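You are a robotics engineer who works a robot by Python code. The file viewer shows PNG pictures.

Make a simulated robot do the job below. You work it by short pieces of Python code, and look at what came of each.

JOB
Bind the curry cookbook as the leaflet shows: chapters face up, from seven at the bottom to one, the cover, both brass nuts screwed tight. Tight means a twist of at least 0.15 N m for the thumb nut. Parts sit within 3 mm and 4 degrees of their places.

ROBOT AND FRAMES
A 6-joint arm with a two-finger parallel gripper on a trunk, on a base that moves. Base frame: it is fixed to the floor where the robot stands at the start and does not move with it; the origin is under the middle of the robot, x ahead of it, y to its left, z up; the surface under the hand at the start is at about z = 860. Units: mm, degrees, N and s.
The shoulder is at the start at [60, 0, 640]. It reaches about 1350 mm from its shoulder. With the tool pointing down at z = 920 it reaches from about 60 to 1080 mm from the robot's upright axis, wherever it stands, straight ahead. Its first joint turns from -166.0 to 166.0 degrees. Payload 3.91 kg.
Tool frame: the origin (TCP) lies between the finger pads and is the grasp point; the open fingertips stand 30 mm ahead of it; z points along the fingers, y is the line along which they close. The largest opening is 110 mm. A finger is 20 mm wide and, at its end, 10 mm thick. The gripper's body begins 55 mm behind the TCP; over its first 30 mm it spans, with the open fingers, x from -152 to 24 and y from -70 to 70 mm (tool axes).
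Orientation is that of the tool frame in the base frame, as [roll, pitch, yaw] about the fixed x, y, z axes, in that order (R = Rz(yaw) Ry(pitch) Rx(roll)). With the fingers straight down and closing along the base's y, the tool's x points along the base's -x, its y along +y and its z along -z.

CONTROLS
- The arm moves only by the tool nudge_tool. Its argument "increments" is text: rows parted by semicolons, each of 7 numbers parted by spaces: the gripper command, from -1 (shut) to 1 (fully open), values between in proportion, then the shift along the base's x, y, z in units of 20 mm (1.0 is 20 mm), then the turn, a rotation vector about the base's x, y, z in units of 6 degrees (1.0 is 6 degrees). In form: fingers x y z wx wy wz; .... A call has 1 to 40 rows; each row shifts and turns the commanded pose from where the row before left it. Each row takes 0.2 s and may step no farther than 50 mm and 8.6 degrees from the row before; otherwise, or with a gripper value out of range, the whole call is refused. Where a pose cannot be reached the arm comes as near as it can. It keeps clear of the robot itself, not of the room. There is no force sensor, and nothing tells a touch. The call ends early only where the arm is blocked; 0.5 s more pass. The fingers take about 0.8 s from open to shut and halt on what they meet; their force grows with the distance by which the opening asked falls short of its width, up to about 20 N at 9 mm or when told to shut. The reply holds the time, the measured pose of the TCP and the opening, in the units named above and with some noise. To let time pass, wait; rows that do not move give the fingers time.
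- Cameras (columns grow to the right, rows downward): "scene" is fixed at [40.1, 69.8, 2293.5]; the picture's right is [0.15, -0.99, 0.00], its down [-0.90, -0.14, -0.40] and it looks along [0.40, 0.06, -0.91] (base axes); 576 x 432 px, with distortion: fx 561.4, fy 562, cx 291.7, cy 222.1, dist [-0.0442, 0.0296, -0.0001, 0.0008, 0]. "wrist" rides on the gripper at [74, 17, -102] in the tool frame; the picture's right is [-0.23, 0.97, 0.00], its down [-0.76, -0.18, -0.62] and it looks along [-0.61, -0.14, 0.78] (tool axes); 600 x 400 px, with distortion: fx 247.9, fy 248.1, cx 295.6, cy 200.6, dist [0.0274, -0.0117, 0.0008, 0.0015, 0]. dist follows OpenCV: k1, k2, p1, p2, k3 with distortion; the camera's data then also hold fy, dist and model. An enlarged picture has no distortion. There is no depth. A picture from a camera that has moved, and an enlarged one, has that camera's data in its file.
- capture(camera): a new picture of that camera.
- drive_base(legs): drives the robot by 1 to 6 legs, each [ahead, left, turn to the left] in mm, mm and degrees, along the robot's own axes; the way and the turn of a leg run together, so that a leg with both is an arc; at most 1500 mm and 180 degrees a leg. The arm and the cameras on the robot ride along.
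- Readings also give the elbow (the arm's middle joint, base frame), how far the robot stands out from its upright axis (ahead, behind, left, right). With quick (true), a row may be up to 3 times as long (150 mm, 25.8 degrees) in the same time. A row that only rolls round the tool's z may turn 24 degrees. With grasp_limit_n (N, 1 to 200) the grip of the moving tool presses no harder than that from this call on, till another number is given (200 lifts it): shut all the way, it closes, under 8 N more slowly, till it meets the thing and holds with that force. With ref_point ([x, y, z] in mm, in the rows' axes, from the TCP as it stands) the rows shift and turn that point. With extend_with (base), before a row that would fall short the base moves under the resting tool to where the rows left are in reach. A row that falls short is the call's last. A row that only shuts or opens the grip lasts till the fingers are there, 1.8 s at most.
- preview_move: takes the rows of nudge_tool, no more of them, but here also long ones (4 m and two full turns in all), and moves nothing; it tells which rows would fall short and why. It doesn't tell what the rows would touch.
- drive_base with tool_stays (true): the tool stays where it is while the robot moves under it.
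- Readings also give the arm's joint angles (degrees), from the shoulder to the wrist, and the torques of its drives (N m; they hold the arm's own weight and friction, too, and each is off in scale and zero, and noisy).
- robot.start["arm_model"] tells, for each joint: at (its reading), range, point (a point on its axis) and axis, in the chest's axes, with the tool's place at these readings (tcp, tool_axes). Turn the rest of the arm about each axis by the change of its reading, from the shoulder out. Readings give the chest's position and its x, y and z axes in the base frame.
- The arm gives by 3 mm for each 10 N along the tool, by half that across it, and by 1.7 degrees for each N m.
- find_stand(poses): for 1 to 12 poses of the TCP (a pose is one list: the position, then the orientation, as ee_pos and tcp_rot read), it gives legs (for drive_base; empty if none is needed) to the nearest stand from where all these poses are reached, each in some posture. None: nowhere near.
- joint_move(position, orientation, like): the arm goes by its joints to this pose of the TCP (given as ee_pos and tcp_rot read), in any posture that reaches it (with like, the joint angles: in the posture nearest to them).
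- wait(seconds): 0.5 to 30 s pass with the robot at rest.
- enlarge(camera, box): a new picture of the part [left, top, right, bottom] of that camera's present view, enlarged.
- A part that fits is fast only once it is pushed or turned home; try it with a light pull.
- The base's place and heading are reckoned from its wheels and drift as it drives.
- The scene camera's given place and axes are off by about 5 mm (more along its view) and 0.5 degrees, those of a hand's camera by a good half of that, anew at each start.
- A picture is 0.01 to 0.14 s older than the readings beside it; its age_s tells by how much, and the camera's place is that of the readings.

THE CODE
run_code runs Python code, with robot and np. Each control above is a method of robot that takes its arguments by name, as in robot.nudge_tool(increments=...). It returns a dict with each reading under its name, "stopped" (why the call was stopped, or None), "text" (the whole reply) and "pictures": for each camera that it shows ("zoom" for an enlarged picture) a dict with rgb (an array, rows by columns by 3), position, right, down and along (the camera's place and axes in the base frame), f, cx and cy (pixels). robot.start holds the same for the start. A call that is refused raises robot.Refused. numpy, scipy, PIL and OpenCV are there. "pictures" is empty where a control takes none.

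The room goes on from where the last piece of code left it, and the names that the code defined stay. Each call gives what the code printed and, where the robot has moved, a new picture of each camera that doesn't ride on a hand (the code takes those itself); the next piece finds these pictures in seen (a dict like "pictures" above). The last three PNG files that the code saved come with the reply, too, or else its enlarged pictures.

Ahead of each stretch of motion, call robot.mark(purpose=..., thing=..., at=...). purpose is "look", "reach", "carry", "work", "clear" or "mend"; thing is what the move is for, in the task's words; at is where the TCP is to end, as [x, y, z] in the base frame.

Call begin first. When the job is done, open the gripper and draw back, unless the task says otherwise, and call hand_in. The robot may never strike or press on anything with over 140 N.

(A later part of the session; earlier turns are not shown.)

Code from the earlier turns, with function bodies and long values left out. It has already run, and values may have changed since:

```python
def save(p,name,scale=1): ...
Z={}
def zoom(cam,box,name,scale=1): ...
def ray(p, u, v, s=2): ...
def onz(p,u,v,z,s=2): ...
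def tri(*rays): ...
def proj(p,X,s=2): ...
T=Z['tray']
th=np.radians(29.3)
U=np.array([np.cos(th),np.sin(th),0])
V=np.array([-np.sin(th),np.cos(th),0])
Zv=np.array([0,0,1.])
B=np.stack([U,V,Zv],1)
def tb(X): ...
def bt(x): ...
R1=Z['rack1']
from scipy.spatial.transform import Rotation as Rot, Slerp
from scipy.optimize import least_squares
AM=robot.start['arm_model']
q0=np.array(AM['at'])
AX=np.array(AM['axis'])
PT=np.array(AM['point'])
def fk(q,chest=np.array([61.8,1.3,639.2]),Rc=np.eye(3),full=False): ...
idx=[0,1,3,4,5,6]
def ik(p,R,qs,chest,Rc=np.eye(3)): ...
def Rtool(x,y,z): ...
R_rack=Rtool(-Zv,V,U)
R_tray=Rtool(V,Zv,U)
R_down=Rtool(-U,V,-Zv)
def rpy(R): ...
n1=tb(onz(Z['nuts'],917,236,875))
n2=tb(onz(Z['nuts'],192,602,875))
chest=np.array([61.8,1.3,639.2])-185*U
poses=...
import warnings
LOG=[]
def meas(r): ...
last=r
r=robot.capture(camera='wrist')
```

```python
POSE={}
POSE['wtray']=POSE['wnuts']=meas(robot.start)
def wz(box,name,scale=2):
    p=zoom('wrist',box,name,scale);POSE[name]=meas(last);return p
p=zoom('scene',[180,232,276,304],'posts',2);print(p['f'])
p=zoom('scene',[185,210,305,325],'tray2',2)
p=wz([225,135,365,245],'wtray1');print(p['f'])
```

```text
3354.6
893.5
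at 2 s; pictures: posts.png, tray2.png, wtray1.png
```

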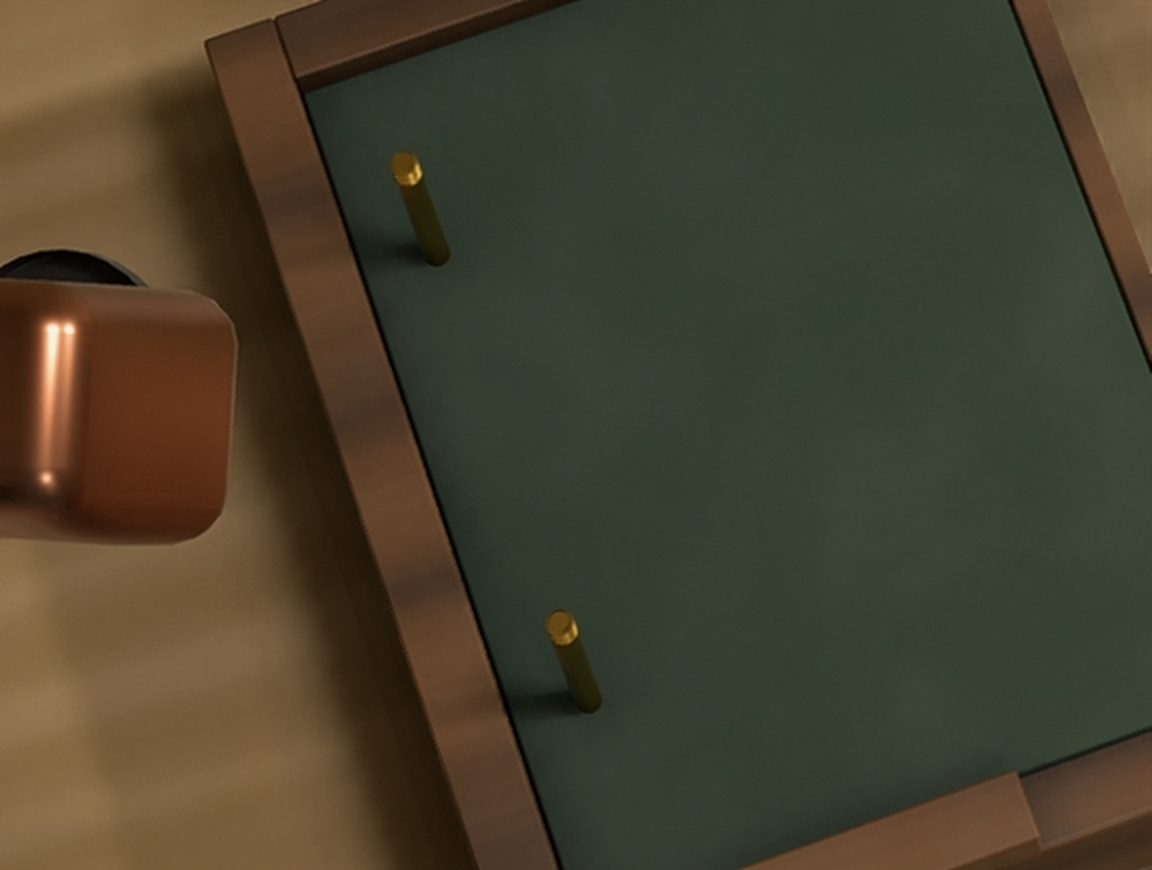

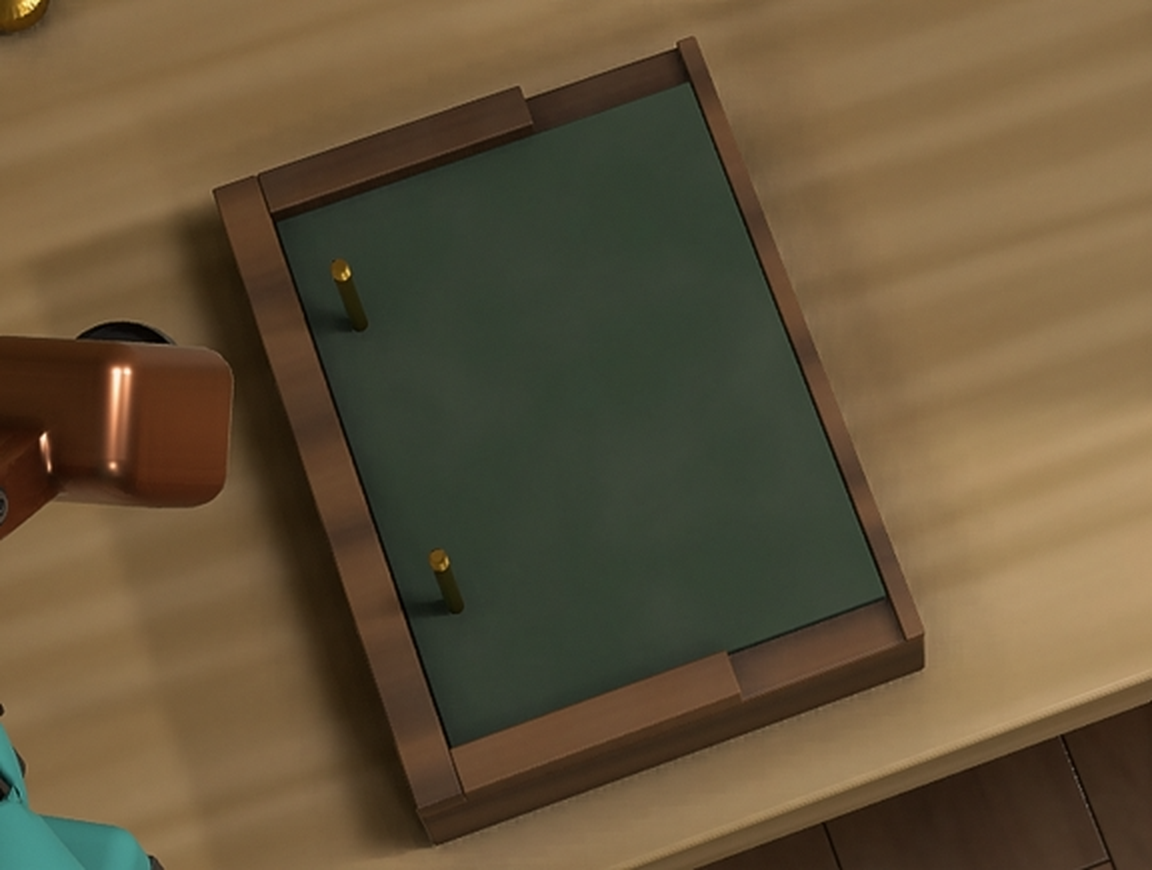

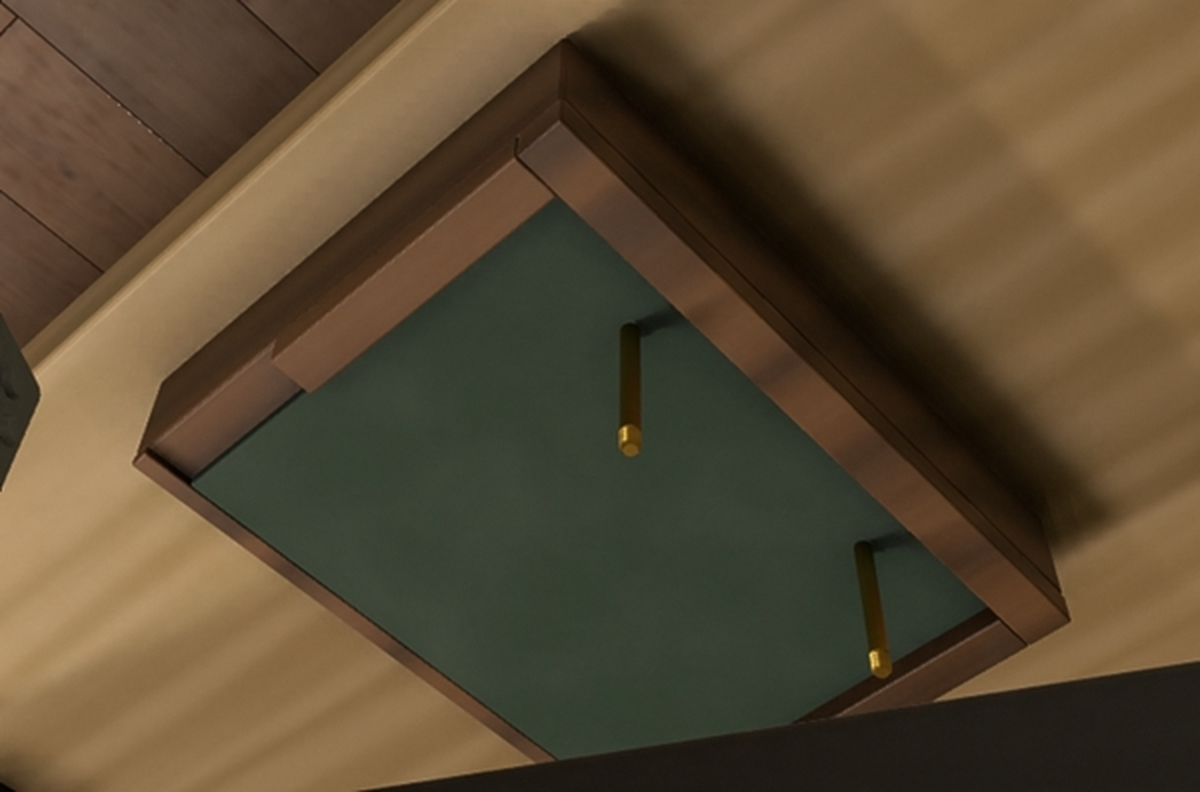

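```python
chest=np.array(last['chest position']);Rc=np.array(last['chest axes']).T
qn=np.array(last['joint angles'])
print(fk(qn,chest,Rc)[0],last['ee_pos'])
qg,e=ik(bt((420,-392,943)),R_rack,[20,0,0,130,-40,-50,30],chest,Rc);print(qg,e)
CAMP=np.array([74,17,-102.]);
pm,Rm=meas(last)
CR=Rm.T@np.stack([Z['w1']['right'],Z['w1']['down'],Z['w1']['along']],1);CAMP=Rm.T@(Z['w1']['position']-pm)
np.set_printoptions(precision=4);print(CR,CAMP);np.set_printoptions(precision=1)
def wpix(p,R,X):
    d=(np.array(X)-(p+R@CAMP))@(R@CR); return np.array([295.6+247.9*d[0]/d[2],200.6+248*d[1]/d[2]])
for s in np.linspace(0,1,11):
    q=qn+(qg-qn)*s;p,R=fk(q,chest,Rc)
    print(round(s,1),tb(p),'z',np.round(tb(R[:,2])*100),'q5',round(q[5]),'posts',wpix(p,R,bt((531,44,930))),wpix(p,R,bt((643,44,930))),'pink',wpix(p,R,bt((499,-392,1016))))
```

```text
[ 226.6  357.1 1231.4] [228.6, 358.6, 1230.0]
[ 17.6  -0.8   0.  127.4 -60.5 -56.5  44.3] 2.0852218185846164e-10
[[-0.227  -0.7607 -0.6081]
 [ 0.9739 -0.1769 -0.1424]
 [ 0.0008 -0.6246  0.781 ]] [  72.797    15.9998 -103.5012]
0.0 [ 372.4  200.5 1231.4] z [   0.    0. -100.] q5 107 posts [291.3 190.3] [325.3 220.4] pink [150.  300.4]
0.1 [ 455.5  132.2 1187.7] z [ 21.  -5. -98.] q5 91 posts [273.1 121.8] [322.3 155.8] pink [138.4 282.1]
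0.2 [ 522.3   47.8 1152.2] z [ 40. -13. -91.] q5 74 posts [246.4   8.7] [323.7  66.1] pink [115.7 260.6]
0.3 [ 569.1  -43.9 1123.8] z [ 56. -24. -80.] q5 58 posts [ 208.5 -327.7] [ 357.9 -104.9] pink [ 79.8 239.6]
0.4 [ 595.4 -134.1 1100.2] z [ 68. -32. -66.] q5 42 posts [ 188.4 2567.6] [ 654.6 -787.7] pink [ 30.5 222.3]
0.5 [ 602.4 -216.  1078.5] z [ 77. -37. -52.] q5 25 posts [101.8 614.2] [-1119.1  2215.5] pink [-21.5 214.7]
0.6 [ 592.3 -284.6 1055.9] z [ 85. -38. -38.] q5 9 posts [-10.2 445.8] [-657.9  962. ] pink [-25.7 225.8]
0.7 [ 567.3 -337.  1030.6] z [ 91. -33. -26.] q5 -7 posts [-235.6  418.5] [-1559.6  1159.2] pink [ 94.1 248.9]
0.8 [ 529.3 -372.2 1002.3] z [ 96. -25. -16.] q5 -24 posts [-1058.9   586.8] [ 4670.4 -1610.5] pink [249.1 249.2]
0.9 [ 479.7 -390.2  972.2] z [ 99. -13.  -8.] q5 -40 posts [3551.2 -733.6] [1180.6 -178. ] pink [314.6 226.8]
1.0 [ 420. -392.  943.] z [100.   0.   0.] q5 -57 posts [1023.1  -79.6] [748.4 -48.7] pink [314.4 200.3]
at 2 s; pictures: none, as the robot has not moved
```

```python
np.set_printoptions(precision=2,suppress=True)
P=[];D=[]
for i in range(8):
    w=robot.capture(camera='wrist')['pictures']['wrist'];P.append(w['position']);D.append(np.r_[w['along'],w['right']])
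print(np.array(P));print(np.std(D,0)*57.3)
def Ru(a): return Rot.from_rotvec(U*np.radians(a)).as_matrix()
def Rv(a): return Rot.from_rotvec(V*np.radians(a)).as_matrix()
def Rz(a): return Rot.from_rotvec(Zv*np.radians(a)).as_matrix()
RA=Rz(0)@Rv(-35)@R_down; RB=Rz(-10)@Rv(-58)@R_down
q=qn
for nm,p,R in [('A',(435,70,1110),RA),('B',(425,-90,1030),RB)]:
    q,e=ik(bt(p),R,q,chest,Rc);print(nm,q,[wpix(bt(p),R,bt(x)) for x in [(531,44,930),(643,44,930),(499,-392,1016)]])
for s in np.linspace(0,1,11):
    p,R=fk(q+(qg-q)*s,chest,Rc);print(tb(p),tb(R[:,2]))
```

```text
[[ 155.9  374.4 1333.6]
 [ 155.9  374.4 1333.6]
 [ 155.9  374.4 1333.6]
 [ 155.9  374.4 1333.6]
 [ 155.9  374.4 1333.6]
 [ 155.9  374.4 1333.6]
 [ 155.9  374.4 1333.6]
 [ 155.9  374.4 1333.6]]
[0. 0. 0. 0. 0. 0.]
A [-40.98 -12.89   0.   102.44  -8.25  56.33  14.49] [array([268.74,  67.64]), array([289.84, 124.04]), array([-100.56,  203.35])]
B [-23.91 -19.74   0.   122.33 -12.39  19.94  14.3 ] [array([490.48,   1.63]), array([445.64,  61.11]), array([ 70.12, 212.89])]
[ 425.  -90. 1030.] [ 0.84 -0.15 -0.53]
[ 443.85 -132.06 1028.63] [ 0.87 -0.2  -0.45]
[ 457.92 -172.1  1026.55] [ 0.9  -0.24 -0.37]
[ 467.53 -209.67 1023.17] [ 0.92 -0.26 -0.29]
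[ 472.94 -244.46 1018.02] [ 0.94 -0.27 -0.23]
[ 474.3  -276.35 1010.75] [ 0.95 -0.25 -0.17]
[ 471.66 -305.28 1001.19] [ 0.97 -0.22 -0.12]
[ 464.99 -331.28  989.36] [ 0.98 -0.18 -0.08]
[ 454.22 -354.36  975.44] [ 0.99 -0.13 -0.04]
[ 439.25 -374.59  959.82] [ 1.   -0.07 -0.02]
[ 420. -392.  943.] [1. 0. 0.]
at 2 s; pictures: none, as the robot has not moved
```

```python
class S: pass
st=S(); st.p,st.R=meas(last); st.open=110.
def gcmd(o): return float(np.clip(o/55-1,-1,1))
def plan(wps,vmax=40,wmax=7.5,blend=40,ramp=3,p0=None,R0=None,o0=None):
    """wps: list of (pos_table, R, opening[, vmax[, blend]]); returns list of (p,R,o)"""
    P=[st.p if p0 is None else p0]+[bt(w[0]) for w in wps];Rs=[st.R if R0 is None else R0]+[w[1] for w in wps];O=[st.open if o0 is None else o0]+[w[2] for w in wps]
    VM=[w[3] if len(w)>3 and w[3] else vmax for w in wps]
    BL=[w[4] if len(w)>4 else blend for w in wps]
    n=len(wps)
    dP=[P[i+1]-P[i] for i in range(n)];dR=[Rot.from_matrix(Rs[i+1]@Rs[i].T).as_rotvec() for i in range(n)]
    L=[max(np.linalg.norm(dP[i]),np.degrees(np.linalg.norm(dR[i]))*vmax/wmax,1e-3) for i in range(n)]
    c=np.r_[0,np.cumsum(L)]
    b=[0]+[min(BL[i],L[i]/2,L[i+1]/2) for i in range(n-1)]+[0]
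    def sr(x,w):
        if w<1e-6: return np.maximum(x,0)
        return np.where(x<-w,0,np.where(x>w,x,(x+w)**2/(4*w)))
    s=np.linspace(0,c[-1],3000)
    fr=np.array([(sr(s-c[i],b[i])-sr(s-c[i+1],b[i+1]))/L[i] for i in range(n)])
    vlim=np.array(VM)[np.clip(np.searchsorted(c,s,side='right')-1,0,n-1)].astype(float)
    a=vmax/ramp;ds=s[1]-s[0];v=vlim.copy();v[0]=v[-1]=0
    for i in range(1,len(s)): v[i]=min(v[i],np.sqrt(v[i-1]**2+2*a*ds))
    for i in range(len(s)-2,-1,-1): v[i]=min(v[i],np.sqrt(v[i+1]**2+2*a*ds))
    t=np.r_[0,np.cumsum(2*ds/(v[1:]+v[:-1]))]
    N=max(1,int(np.ceil(t[-1])));out=[]
    for k in range(1,N+1):
        f=[np.interp(t[-1]*k/N,t,fr[i]) for i in range(n)]
        p=P[0]+sum(f[i]*dP[i] for i in range(n));R=Rs[0]
        for i in range(n): R=Rot.from_rotvec(dR[i]*f[i]).as_matrix()@R
        o=O[0]+sum(f[i]*(O[i+1]-O[i]) for i in range(n))
        out.append((p,R,o))
    return out
def rows(path,p=None,R=None):
    p=st.p if p is None else p;R=st.R if R is None else R;out=[]
    for pp,RR,o in path:
        d=(pp-p)/20;w=np.degrees(Rot.from_matrix(RR@R.T).as_rotvec())/6
        out.append('%.4f %.5f %.5f %.5f %.5f %.5f %.5f'%(gcmd(o),*d,*w));p,R=pp,RR
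    return out
def run(path,quiet=False,**kw):
    global last
    for i in range(0,len(path),40):
        seg=path[i:i+40]
        r=robot.nudge_tool(increments='; '.join(rows(seg)),**kw);last=r
        st.p,st.R,st.open=seg[-1]
        pm,Rm=meas(r);LOG.append((st.p.copy(),st.R.copy(),{k:v for k,v in r.items() if k not in('pictures','text')}))
        if not quiet: print('t',r['clock'],'n',len(seg),'cmd',tb(st.p),'err',tb(pm-st.p),'rot err',tb(np.degrees(Rot.from_matrix(Rm@st.R.T).as_rotvec())),'open',r['opening'],'q',r['joint angles'],'stopped',r['stopped'])
        if r['stopped']:
            print(r['text']);raise RuntimeError('stopped')
    return r
def go(wps,**kw):
    rk={k:kw.pop(k) for k in ('grasp_limit_n','quiet') if k in kw}
    return run(plan(wps,**kw),**rk)
def mark(purpose,thing,at): robot.mark(purpose=purpose,thing=thing,at=[round(float(x),1) for x in bt(at)])
def wcap(name,scale=2):
    Z[name]=robot.capture(camera='wrist')['pictures']['wrist'];POSE[name]=meas(last);save(Z[name],name+'.png',scale);return Z[name]
mark('reach','chapter seven',(425,-392,943))
r=go([((430,50,1095),RA,70)])
print(r['text'],list(r['pictures']))
w=wcap('wA');pm,Rm=meas(last);print(Rm.T@(w['position']-pm),st.R.T@(w['position']-st.p))
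```

```text
t 5.0 n 10 cmd [ 430.   50. 1095.] err [-1.13 -2.39  2.8 ] rot err [-0.08  0.1  -0.16] open 70.1 q [-38.6, -14.1, 0.0, 104.6, -7.0, 55.1, 11.9] stopped None
clock: 5.0
ee_pos: [350.7, 251.4, 1097.8]
tcp_rot: [-179.9, 34.9, -150.8]
opening: 70.1
joint angles: [-38.6, -14.1, 0.0, 104.6, -7.0, 55.1, 11.9]
joint torques: [0.65, -15.03, 1.7, -27.5, -0.23, -0.47, -0.23]
elbow: [-182.4, -150.0, 1226.6]
joints allow a turn about the tool's z of: [160.0, -180.0]
robot x, y, heading: [-162.0, -92.6, 0.3]
stands out: [611.0, 305.0, 395.0, 305.0]
chest position: [-101.5, -86.5, 638.5]
chest axes: [[1.0, 0.0059, -0.0017], [-0.0059, 1.0, -0.0006], [0.0017, 0.0006, 1.0]] []
[  73.16   16.64 -103.98] [  72.27   14.65 -107.01]
at 5 s; pictures: scene, wA.png
```

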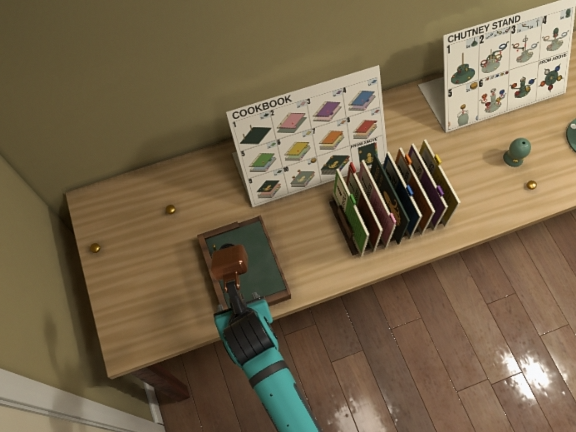

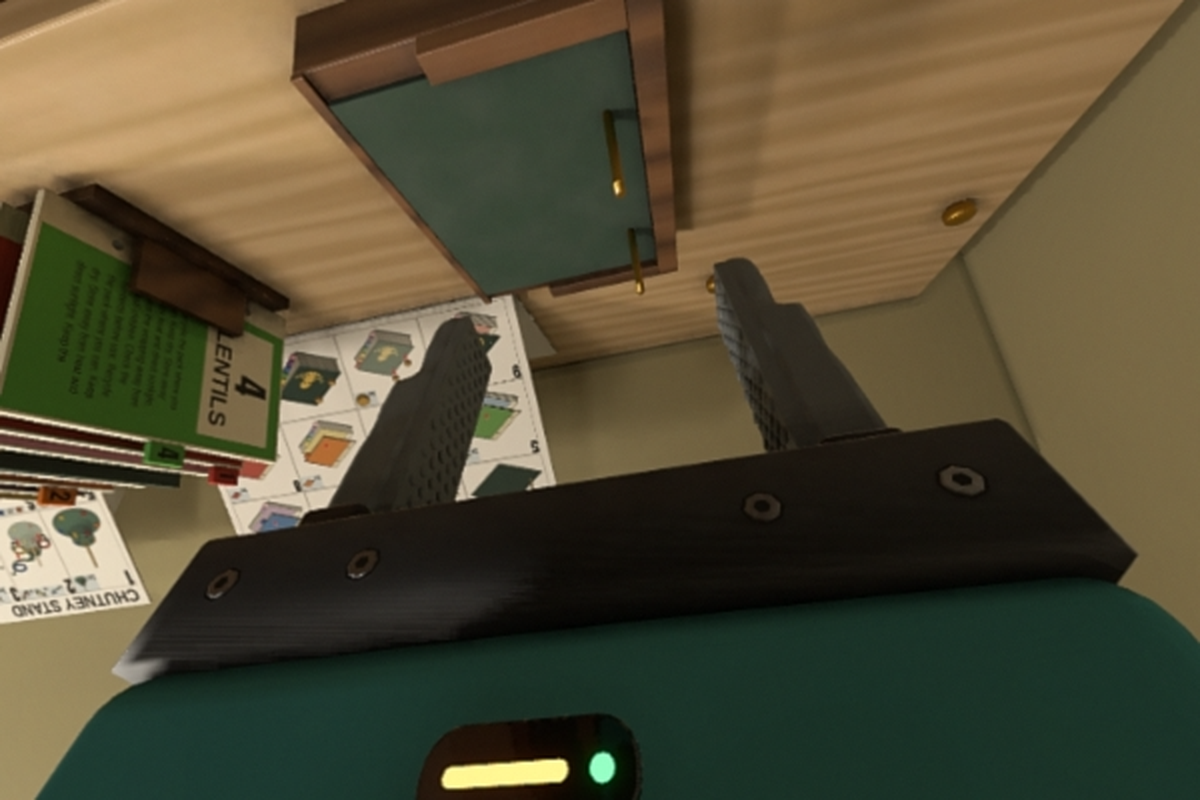

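```python
p=wz([140,0,350,160],'wAtray');print(p['f'])
p=wz([0,80,160,260],'wArack');print(p['f'])
p=wz([270,45,370,155],'wAposts');print(p['f'])
```

```text
621.0
549.3
900.2
at 5 s; pictures: wAtray.png, wArack.png, wAposts.png
```

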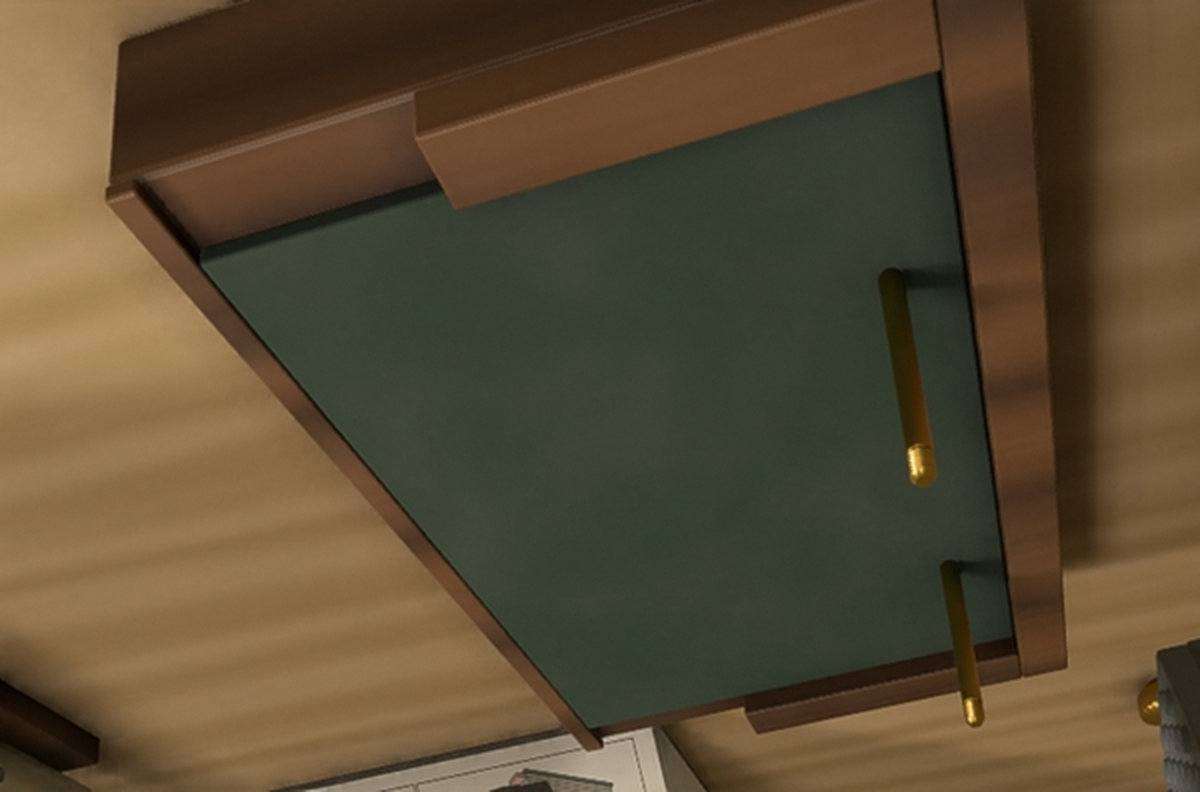

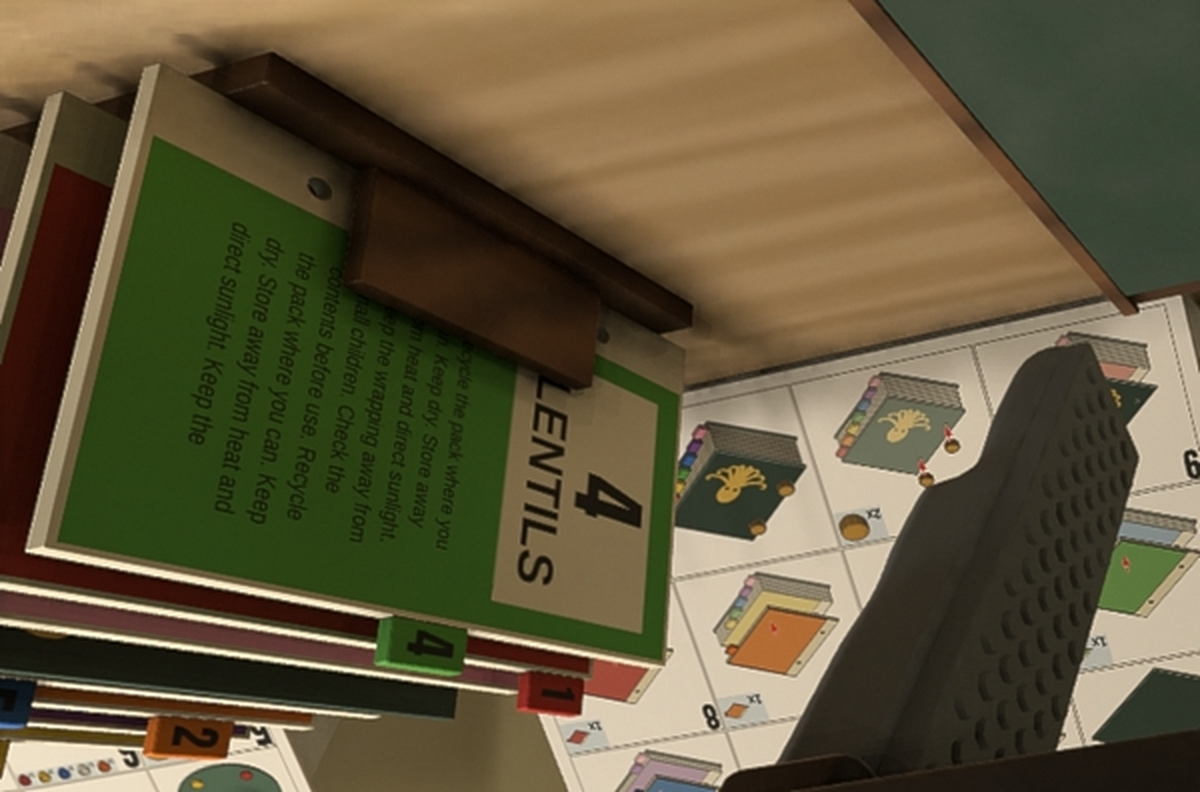

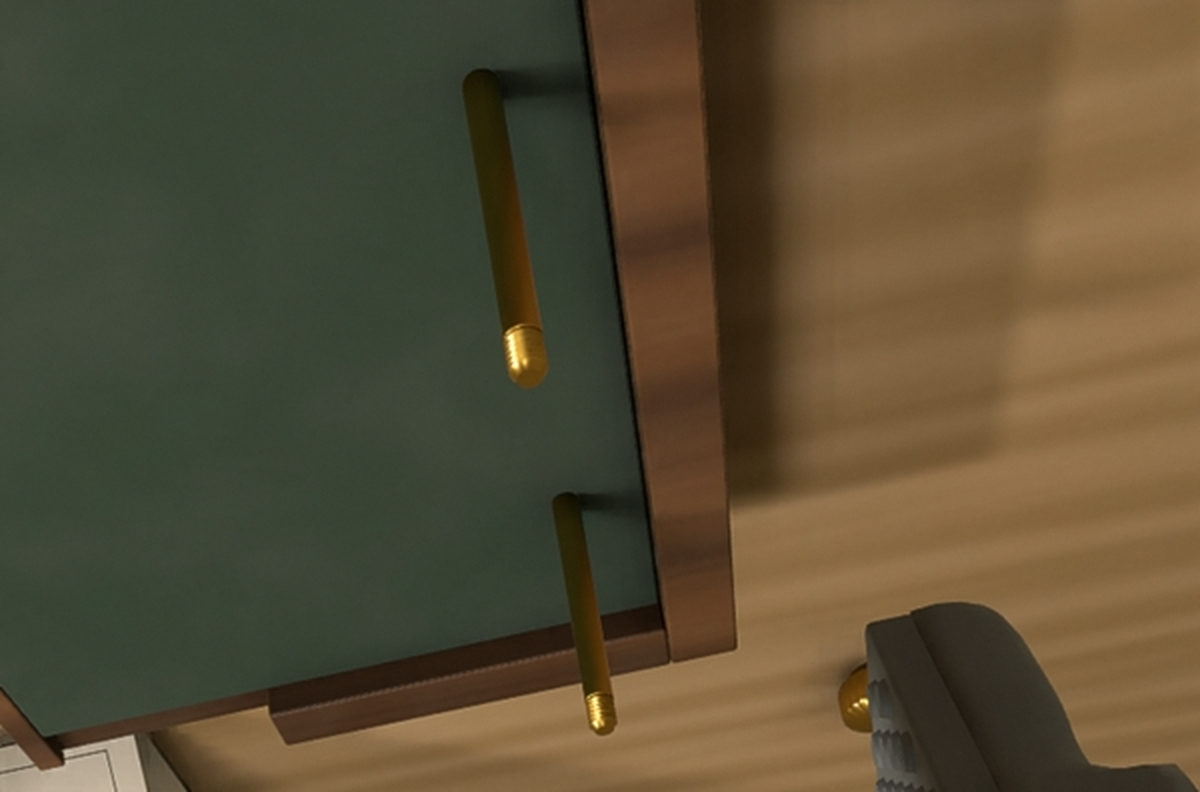

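```python
chest=np.array(last['chest position']);Rc=np.array(last['chest axes']).T
RB=Rz(0)@Rv(-58)@R_down
qB,e=ik(bt((410,-40,1000)),RB,last['joint angles'],chest,Rc);print(qB,[wpix(bt((410,-40,1000)),RB,bt(x)) for x in [(531,44,930),(643,44,930),(499,-392,1016)]])
for tgt in [(410,-392,943),(395,-392,943)]:
    qg,e=ik(bt(tgt),R_rack,[20,0,0,130,-40,-50,30],chest,Rc);print(qg)
    for s in np.linspace(0,1,11):
        p,R=fk(qB+(qg-qB)*s,chest,Rc);print(tb(p),'tip',tb(p+R@[0,0,30]),'prot',tb(p+R@[-152,0,-55]),'cam',tb(p+R@[95,17,-90]))
```

```text
[-26.85 -21.13   0.   126.5    6.15  16.79  -7.04] [array([387.19,  86.16]), array([367.23, 113.12]), array([ -9.16, 256.54])]
[ 18.32  -1.42   0.   128.12 -61.14 -57.02  44.57]
[ 410.  -40. 1000.] tip [435.44 -40.   984.1 ] prot [ 443.91  -40.   1158.05] cam [283.33 -23.   967.13]
[ 431.03  -92.19 1001.49] tip [457.61 -95.32 987.93] prot [ 451.22  -88.01 1161.82] cam [309.88 -64.92 956.84]
[ 446.3  -141.35 1003.62] tip [ 473.64 -146.87  992.58] prot [ 453.04 -131.68 1164.84] cam [ 331.65 -107.81  947.54]
[ 456.51 -186.72 1005.25] tip [ 484.38 -193.82  996.72] prot [ 450.5  -171.23 1166.04] cam [ 348.48 -150.44  938.7 ]
[ 462.24 -227.92 1005.33] tip [ 490.52 -235.81  999.14] prot [ 444.5  -207.29 1164.67] cam [ 360.31 -191.72  929.73]
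[ 463.87 -264.86 1002.97] tip [ 492.51 -272.78  998.85] prot [ 435.6  -240.68 1160.28] cam [ 367.08 -230.76  920.  ]
[ 461.57 -297.65  997.54] tip [ 490.57 -304.94  995.1 ] prot [ 424.16 -272.23 1152.73] cam [ 368.71 -266.89  908.97]
[ 455.28 -326.52  988.71] tip [ 484.63 -332.6   987.49] prot [ 410.35 -302.69 1142.14] cam [ 365.04 -299.63  896.25]
[ 444.79 -351.73  976.43] tip [ 474.46 -356.12  976.  ] prot [ 394.2  -332.62 1128.76] cam [ 355.85 -328.67  881.71]
[ 429.8  -373.49  961.  ] tip [ 459.71 -375.83  960.96] prot [ 375.74 -362.36 1112.94] cam [ 340.9  -353.82  865.48]
[ 410. -392.  943.] tip [ 440. -392.  943.] prot [ 355. -392. 1095.] cam [ 320. -375.  848.]
[ 19.61  -2.36   0.   129.12 -62.2  -57.96  45.1 ]
[ 410.  -40. 1000.] tip [435.44 -40.   984.1 ] prot [ 443.91  -40.   1158.05] cam [283.33 -23.   967.13]
[ 430.07  -93.42 1001.47] tip [456.66 -96.62 987.96] prot [ 450.04  -89.11 1161.82] cam [309.04 -65.95 956.62]
[ 444.11 -143.57 1003.67] tip [ 471.46 -149.21  992.71] prot [ 450.45 -133.57 1164.89] cam [ 329.74 -109.75  947.21]
[ 452.92 -189.63 1005.41] tip [ 480.79 -196.88  997.  ] prot [ 446.4  -173.61 1166.12] cam [ 345.3  -153.09  938.34]
[ 457.13 -231.22 1005.58] tip [ 485.4  -239.26  999.54] prot [ 438.8  -209.88 1164.75] cam [ 355.7  -194.84  929.4 ]
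[ 457.17 -268.25 1003.27] tip [ 485.8  -276.32  999.31] prot [ 428.29 -243.24 1160.33] cam [ 360.92 -234.09  919.71]
[ 453.24 -300.85  997.83] tip [ 482.22 -308.26  995.54] prot [ 415.25 -274.57 1152.74] cam [ 360.88 -270.14  908.71]
[ 445.29 -329.28  988.93] tip [ 474.63 -335.45  987.85] prot [ 399.84 -304.66 1142.09] cam [ 355.47 -302.51  896.02]
[ 433.12 -353.79  976.56] tip [ 462.79 -358.25  976.23] prot [ 382.15 -334.07 1128.68] cam [ 344.5  -330.88  881.51]
[ 416.46 -374.64  961.04] tip [ 446.37 -377.01  961.04] prot [ 362.19 -363.16 1112.87] cam [ 327.73 -355.06  865.34]
[ 395. -392.  943.] tip [ 425. -392.  943.] prot [ 340. -392. 1095.] cam [ 305. -375.  848.]
at 5 s; pictures: none, as the robot has not moved
```

```python
qC,e=ik(bt((430,-250,950)),R_rack,[0,0,0,130,-40,-50,30],chest,Rc);print(qC)
for s in np.linspace(0,1,6):
    p,R=fk(qB+(qC-qB)*s,chest,Rc);print(tb(p),'tip',tb(p+R@[0,0,30]),'cam',tb(p+R@[95,17,-90]))
r=go([((410,-40,1000),RB,45)])
w=wcap('wB');pm,Rm=meas(last);print(Rm.T@(w['position']-pm))
p=wz([190,0,430,160],'wBtray');print(p['f'])
p=wz([340,40,440,130],'wBposts');print(p['f'])
```

```text
[  3.06  -9.21   0.   134.93 -47.01 -46.46  36.4 ]
[ 410.  -40. 1000.] tip [435.44 -40.   984.1 ] cam [283.33 -23.   967.13]
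[ 433.87 -108.07  995.36] tip [ 461.08 -112.11  983.38] cam [316.22 -78.36 943.49]
[ 446.4  -163.37  991.52] tip [ 474.74 -169.28  983.64] cam [ 338.82 -130.35  922.6 ]
[ 449.7  -204.75  984.21] tip [ 478.86 -210.38  979.93] cam [ 350.8  -174.82  902.12]
[ 444.44 -233.    970.6 ] tip [ 474.19 -236.51  968.99] cam [ 351.55 -209.3   879.9 ]
[ 430. -250.  950.] tip [ 460. -250.  950.] cam [ 340. -233.  855.]
t 7.1 n 7 cmd [ 410.  -40. 1000.] err [-2.45 -1.45  3.2 ] rot err [ 0.05 -0.1  -0.22] open 45.3 q [-26.7, -21.6, 0.0, 126.6, 6.1, 17.0, -6.9] stopped None
[  73.62   16.89 -102.15]
621.0
1100.1
at 7 s; pictures: scene, wB.png, wBtray.png, wBposts.png
```

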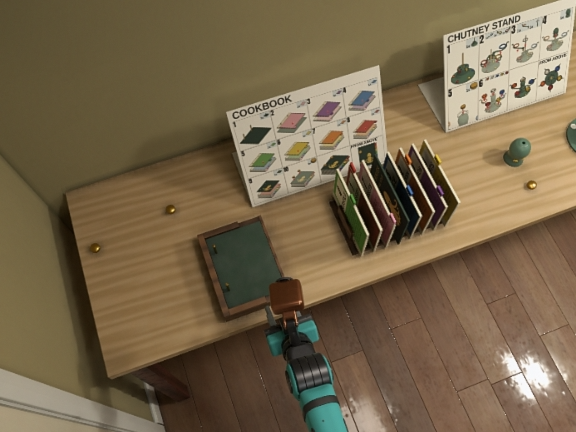

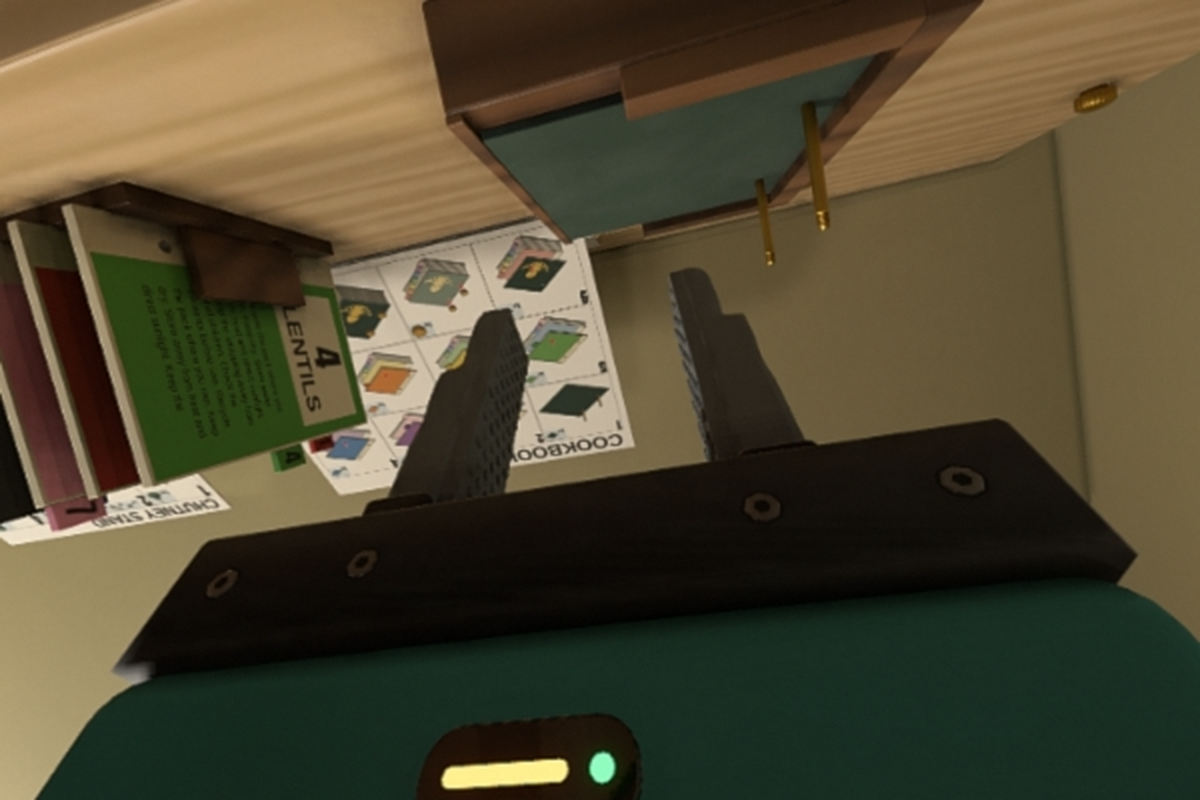

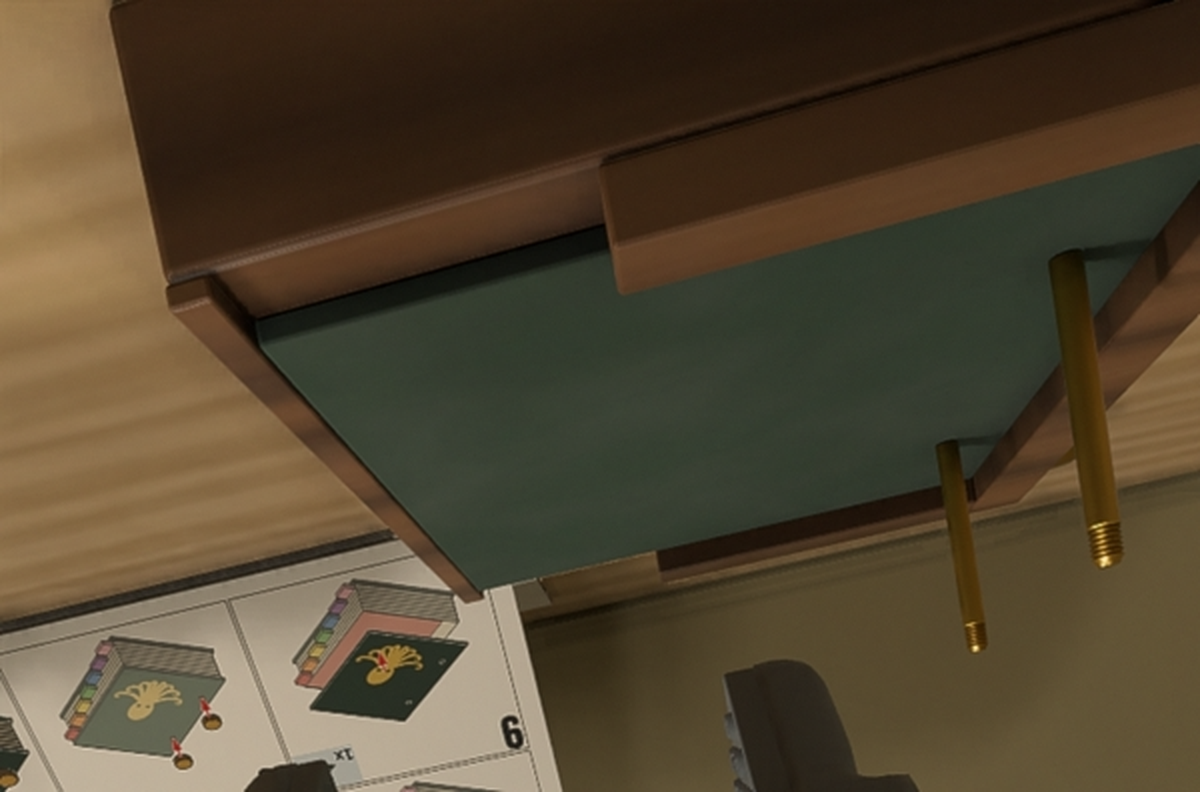

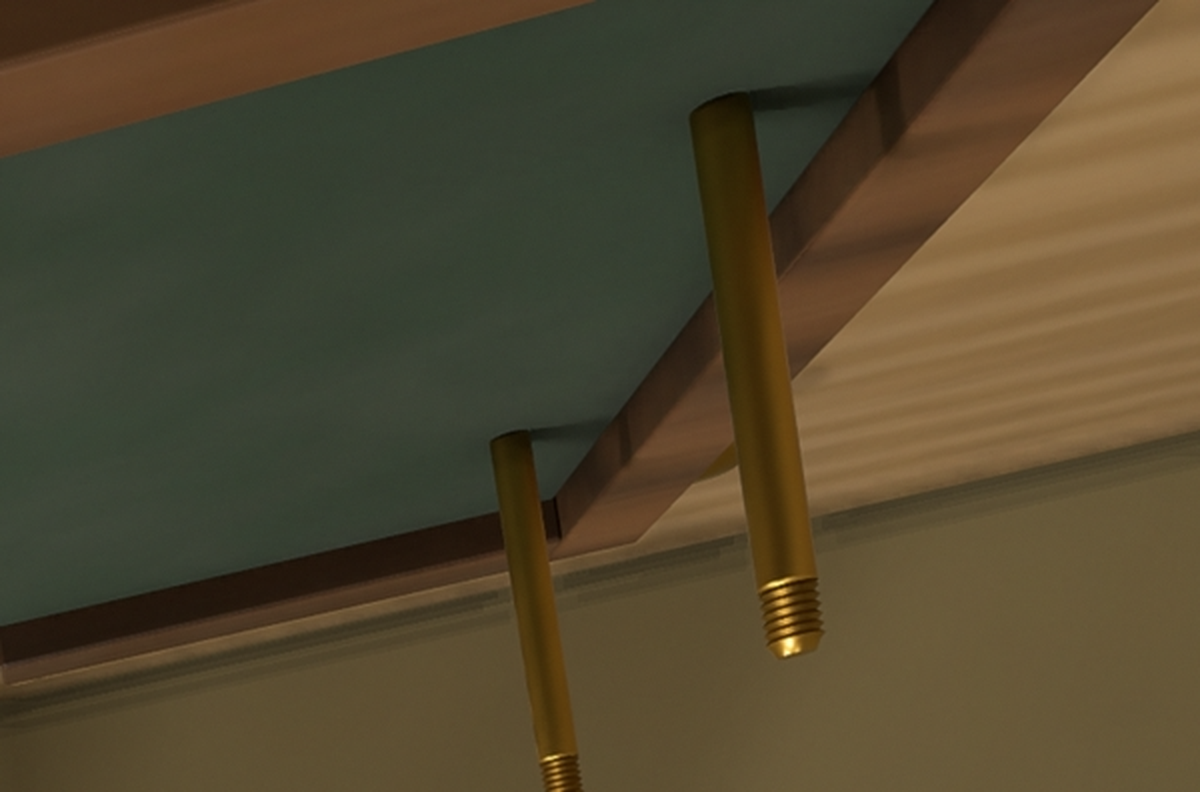

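```python
p=wz([350,75,440,140],'wBtips');print(p['f'])
p=wz([0,80,200,275],'wBrack');print(p['f'])
p=wz([500,15,600,82],'wBnut');print(p['f'])
```

```text
1517.6
506.6
1457.1
at 7 s; pictures: wBtips.png, wBrack.png, wBnut.png
```

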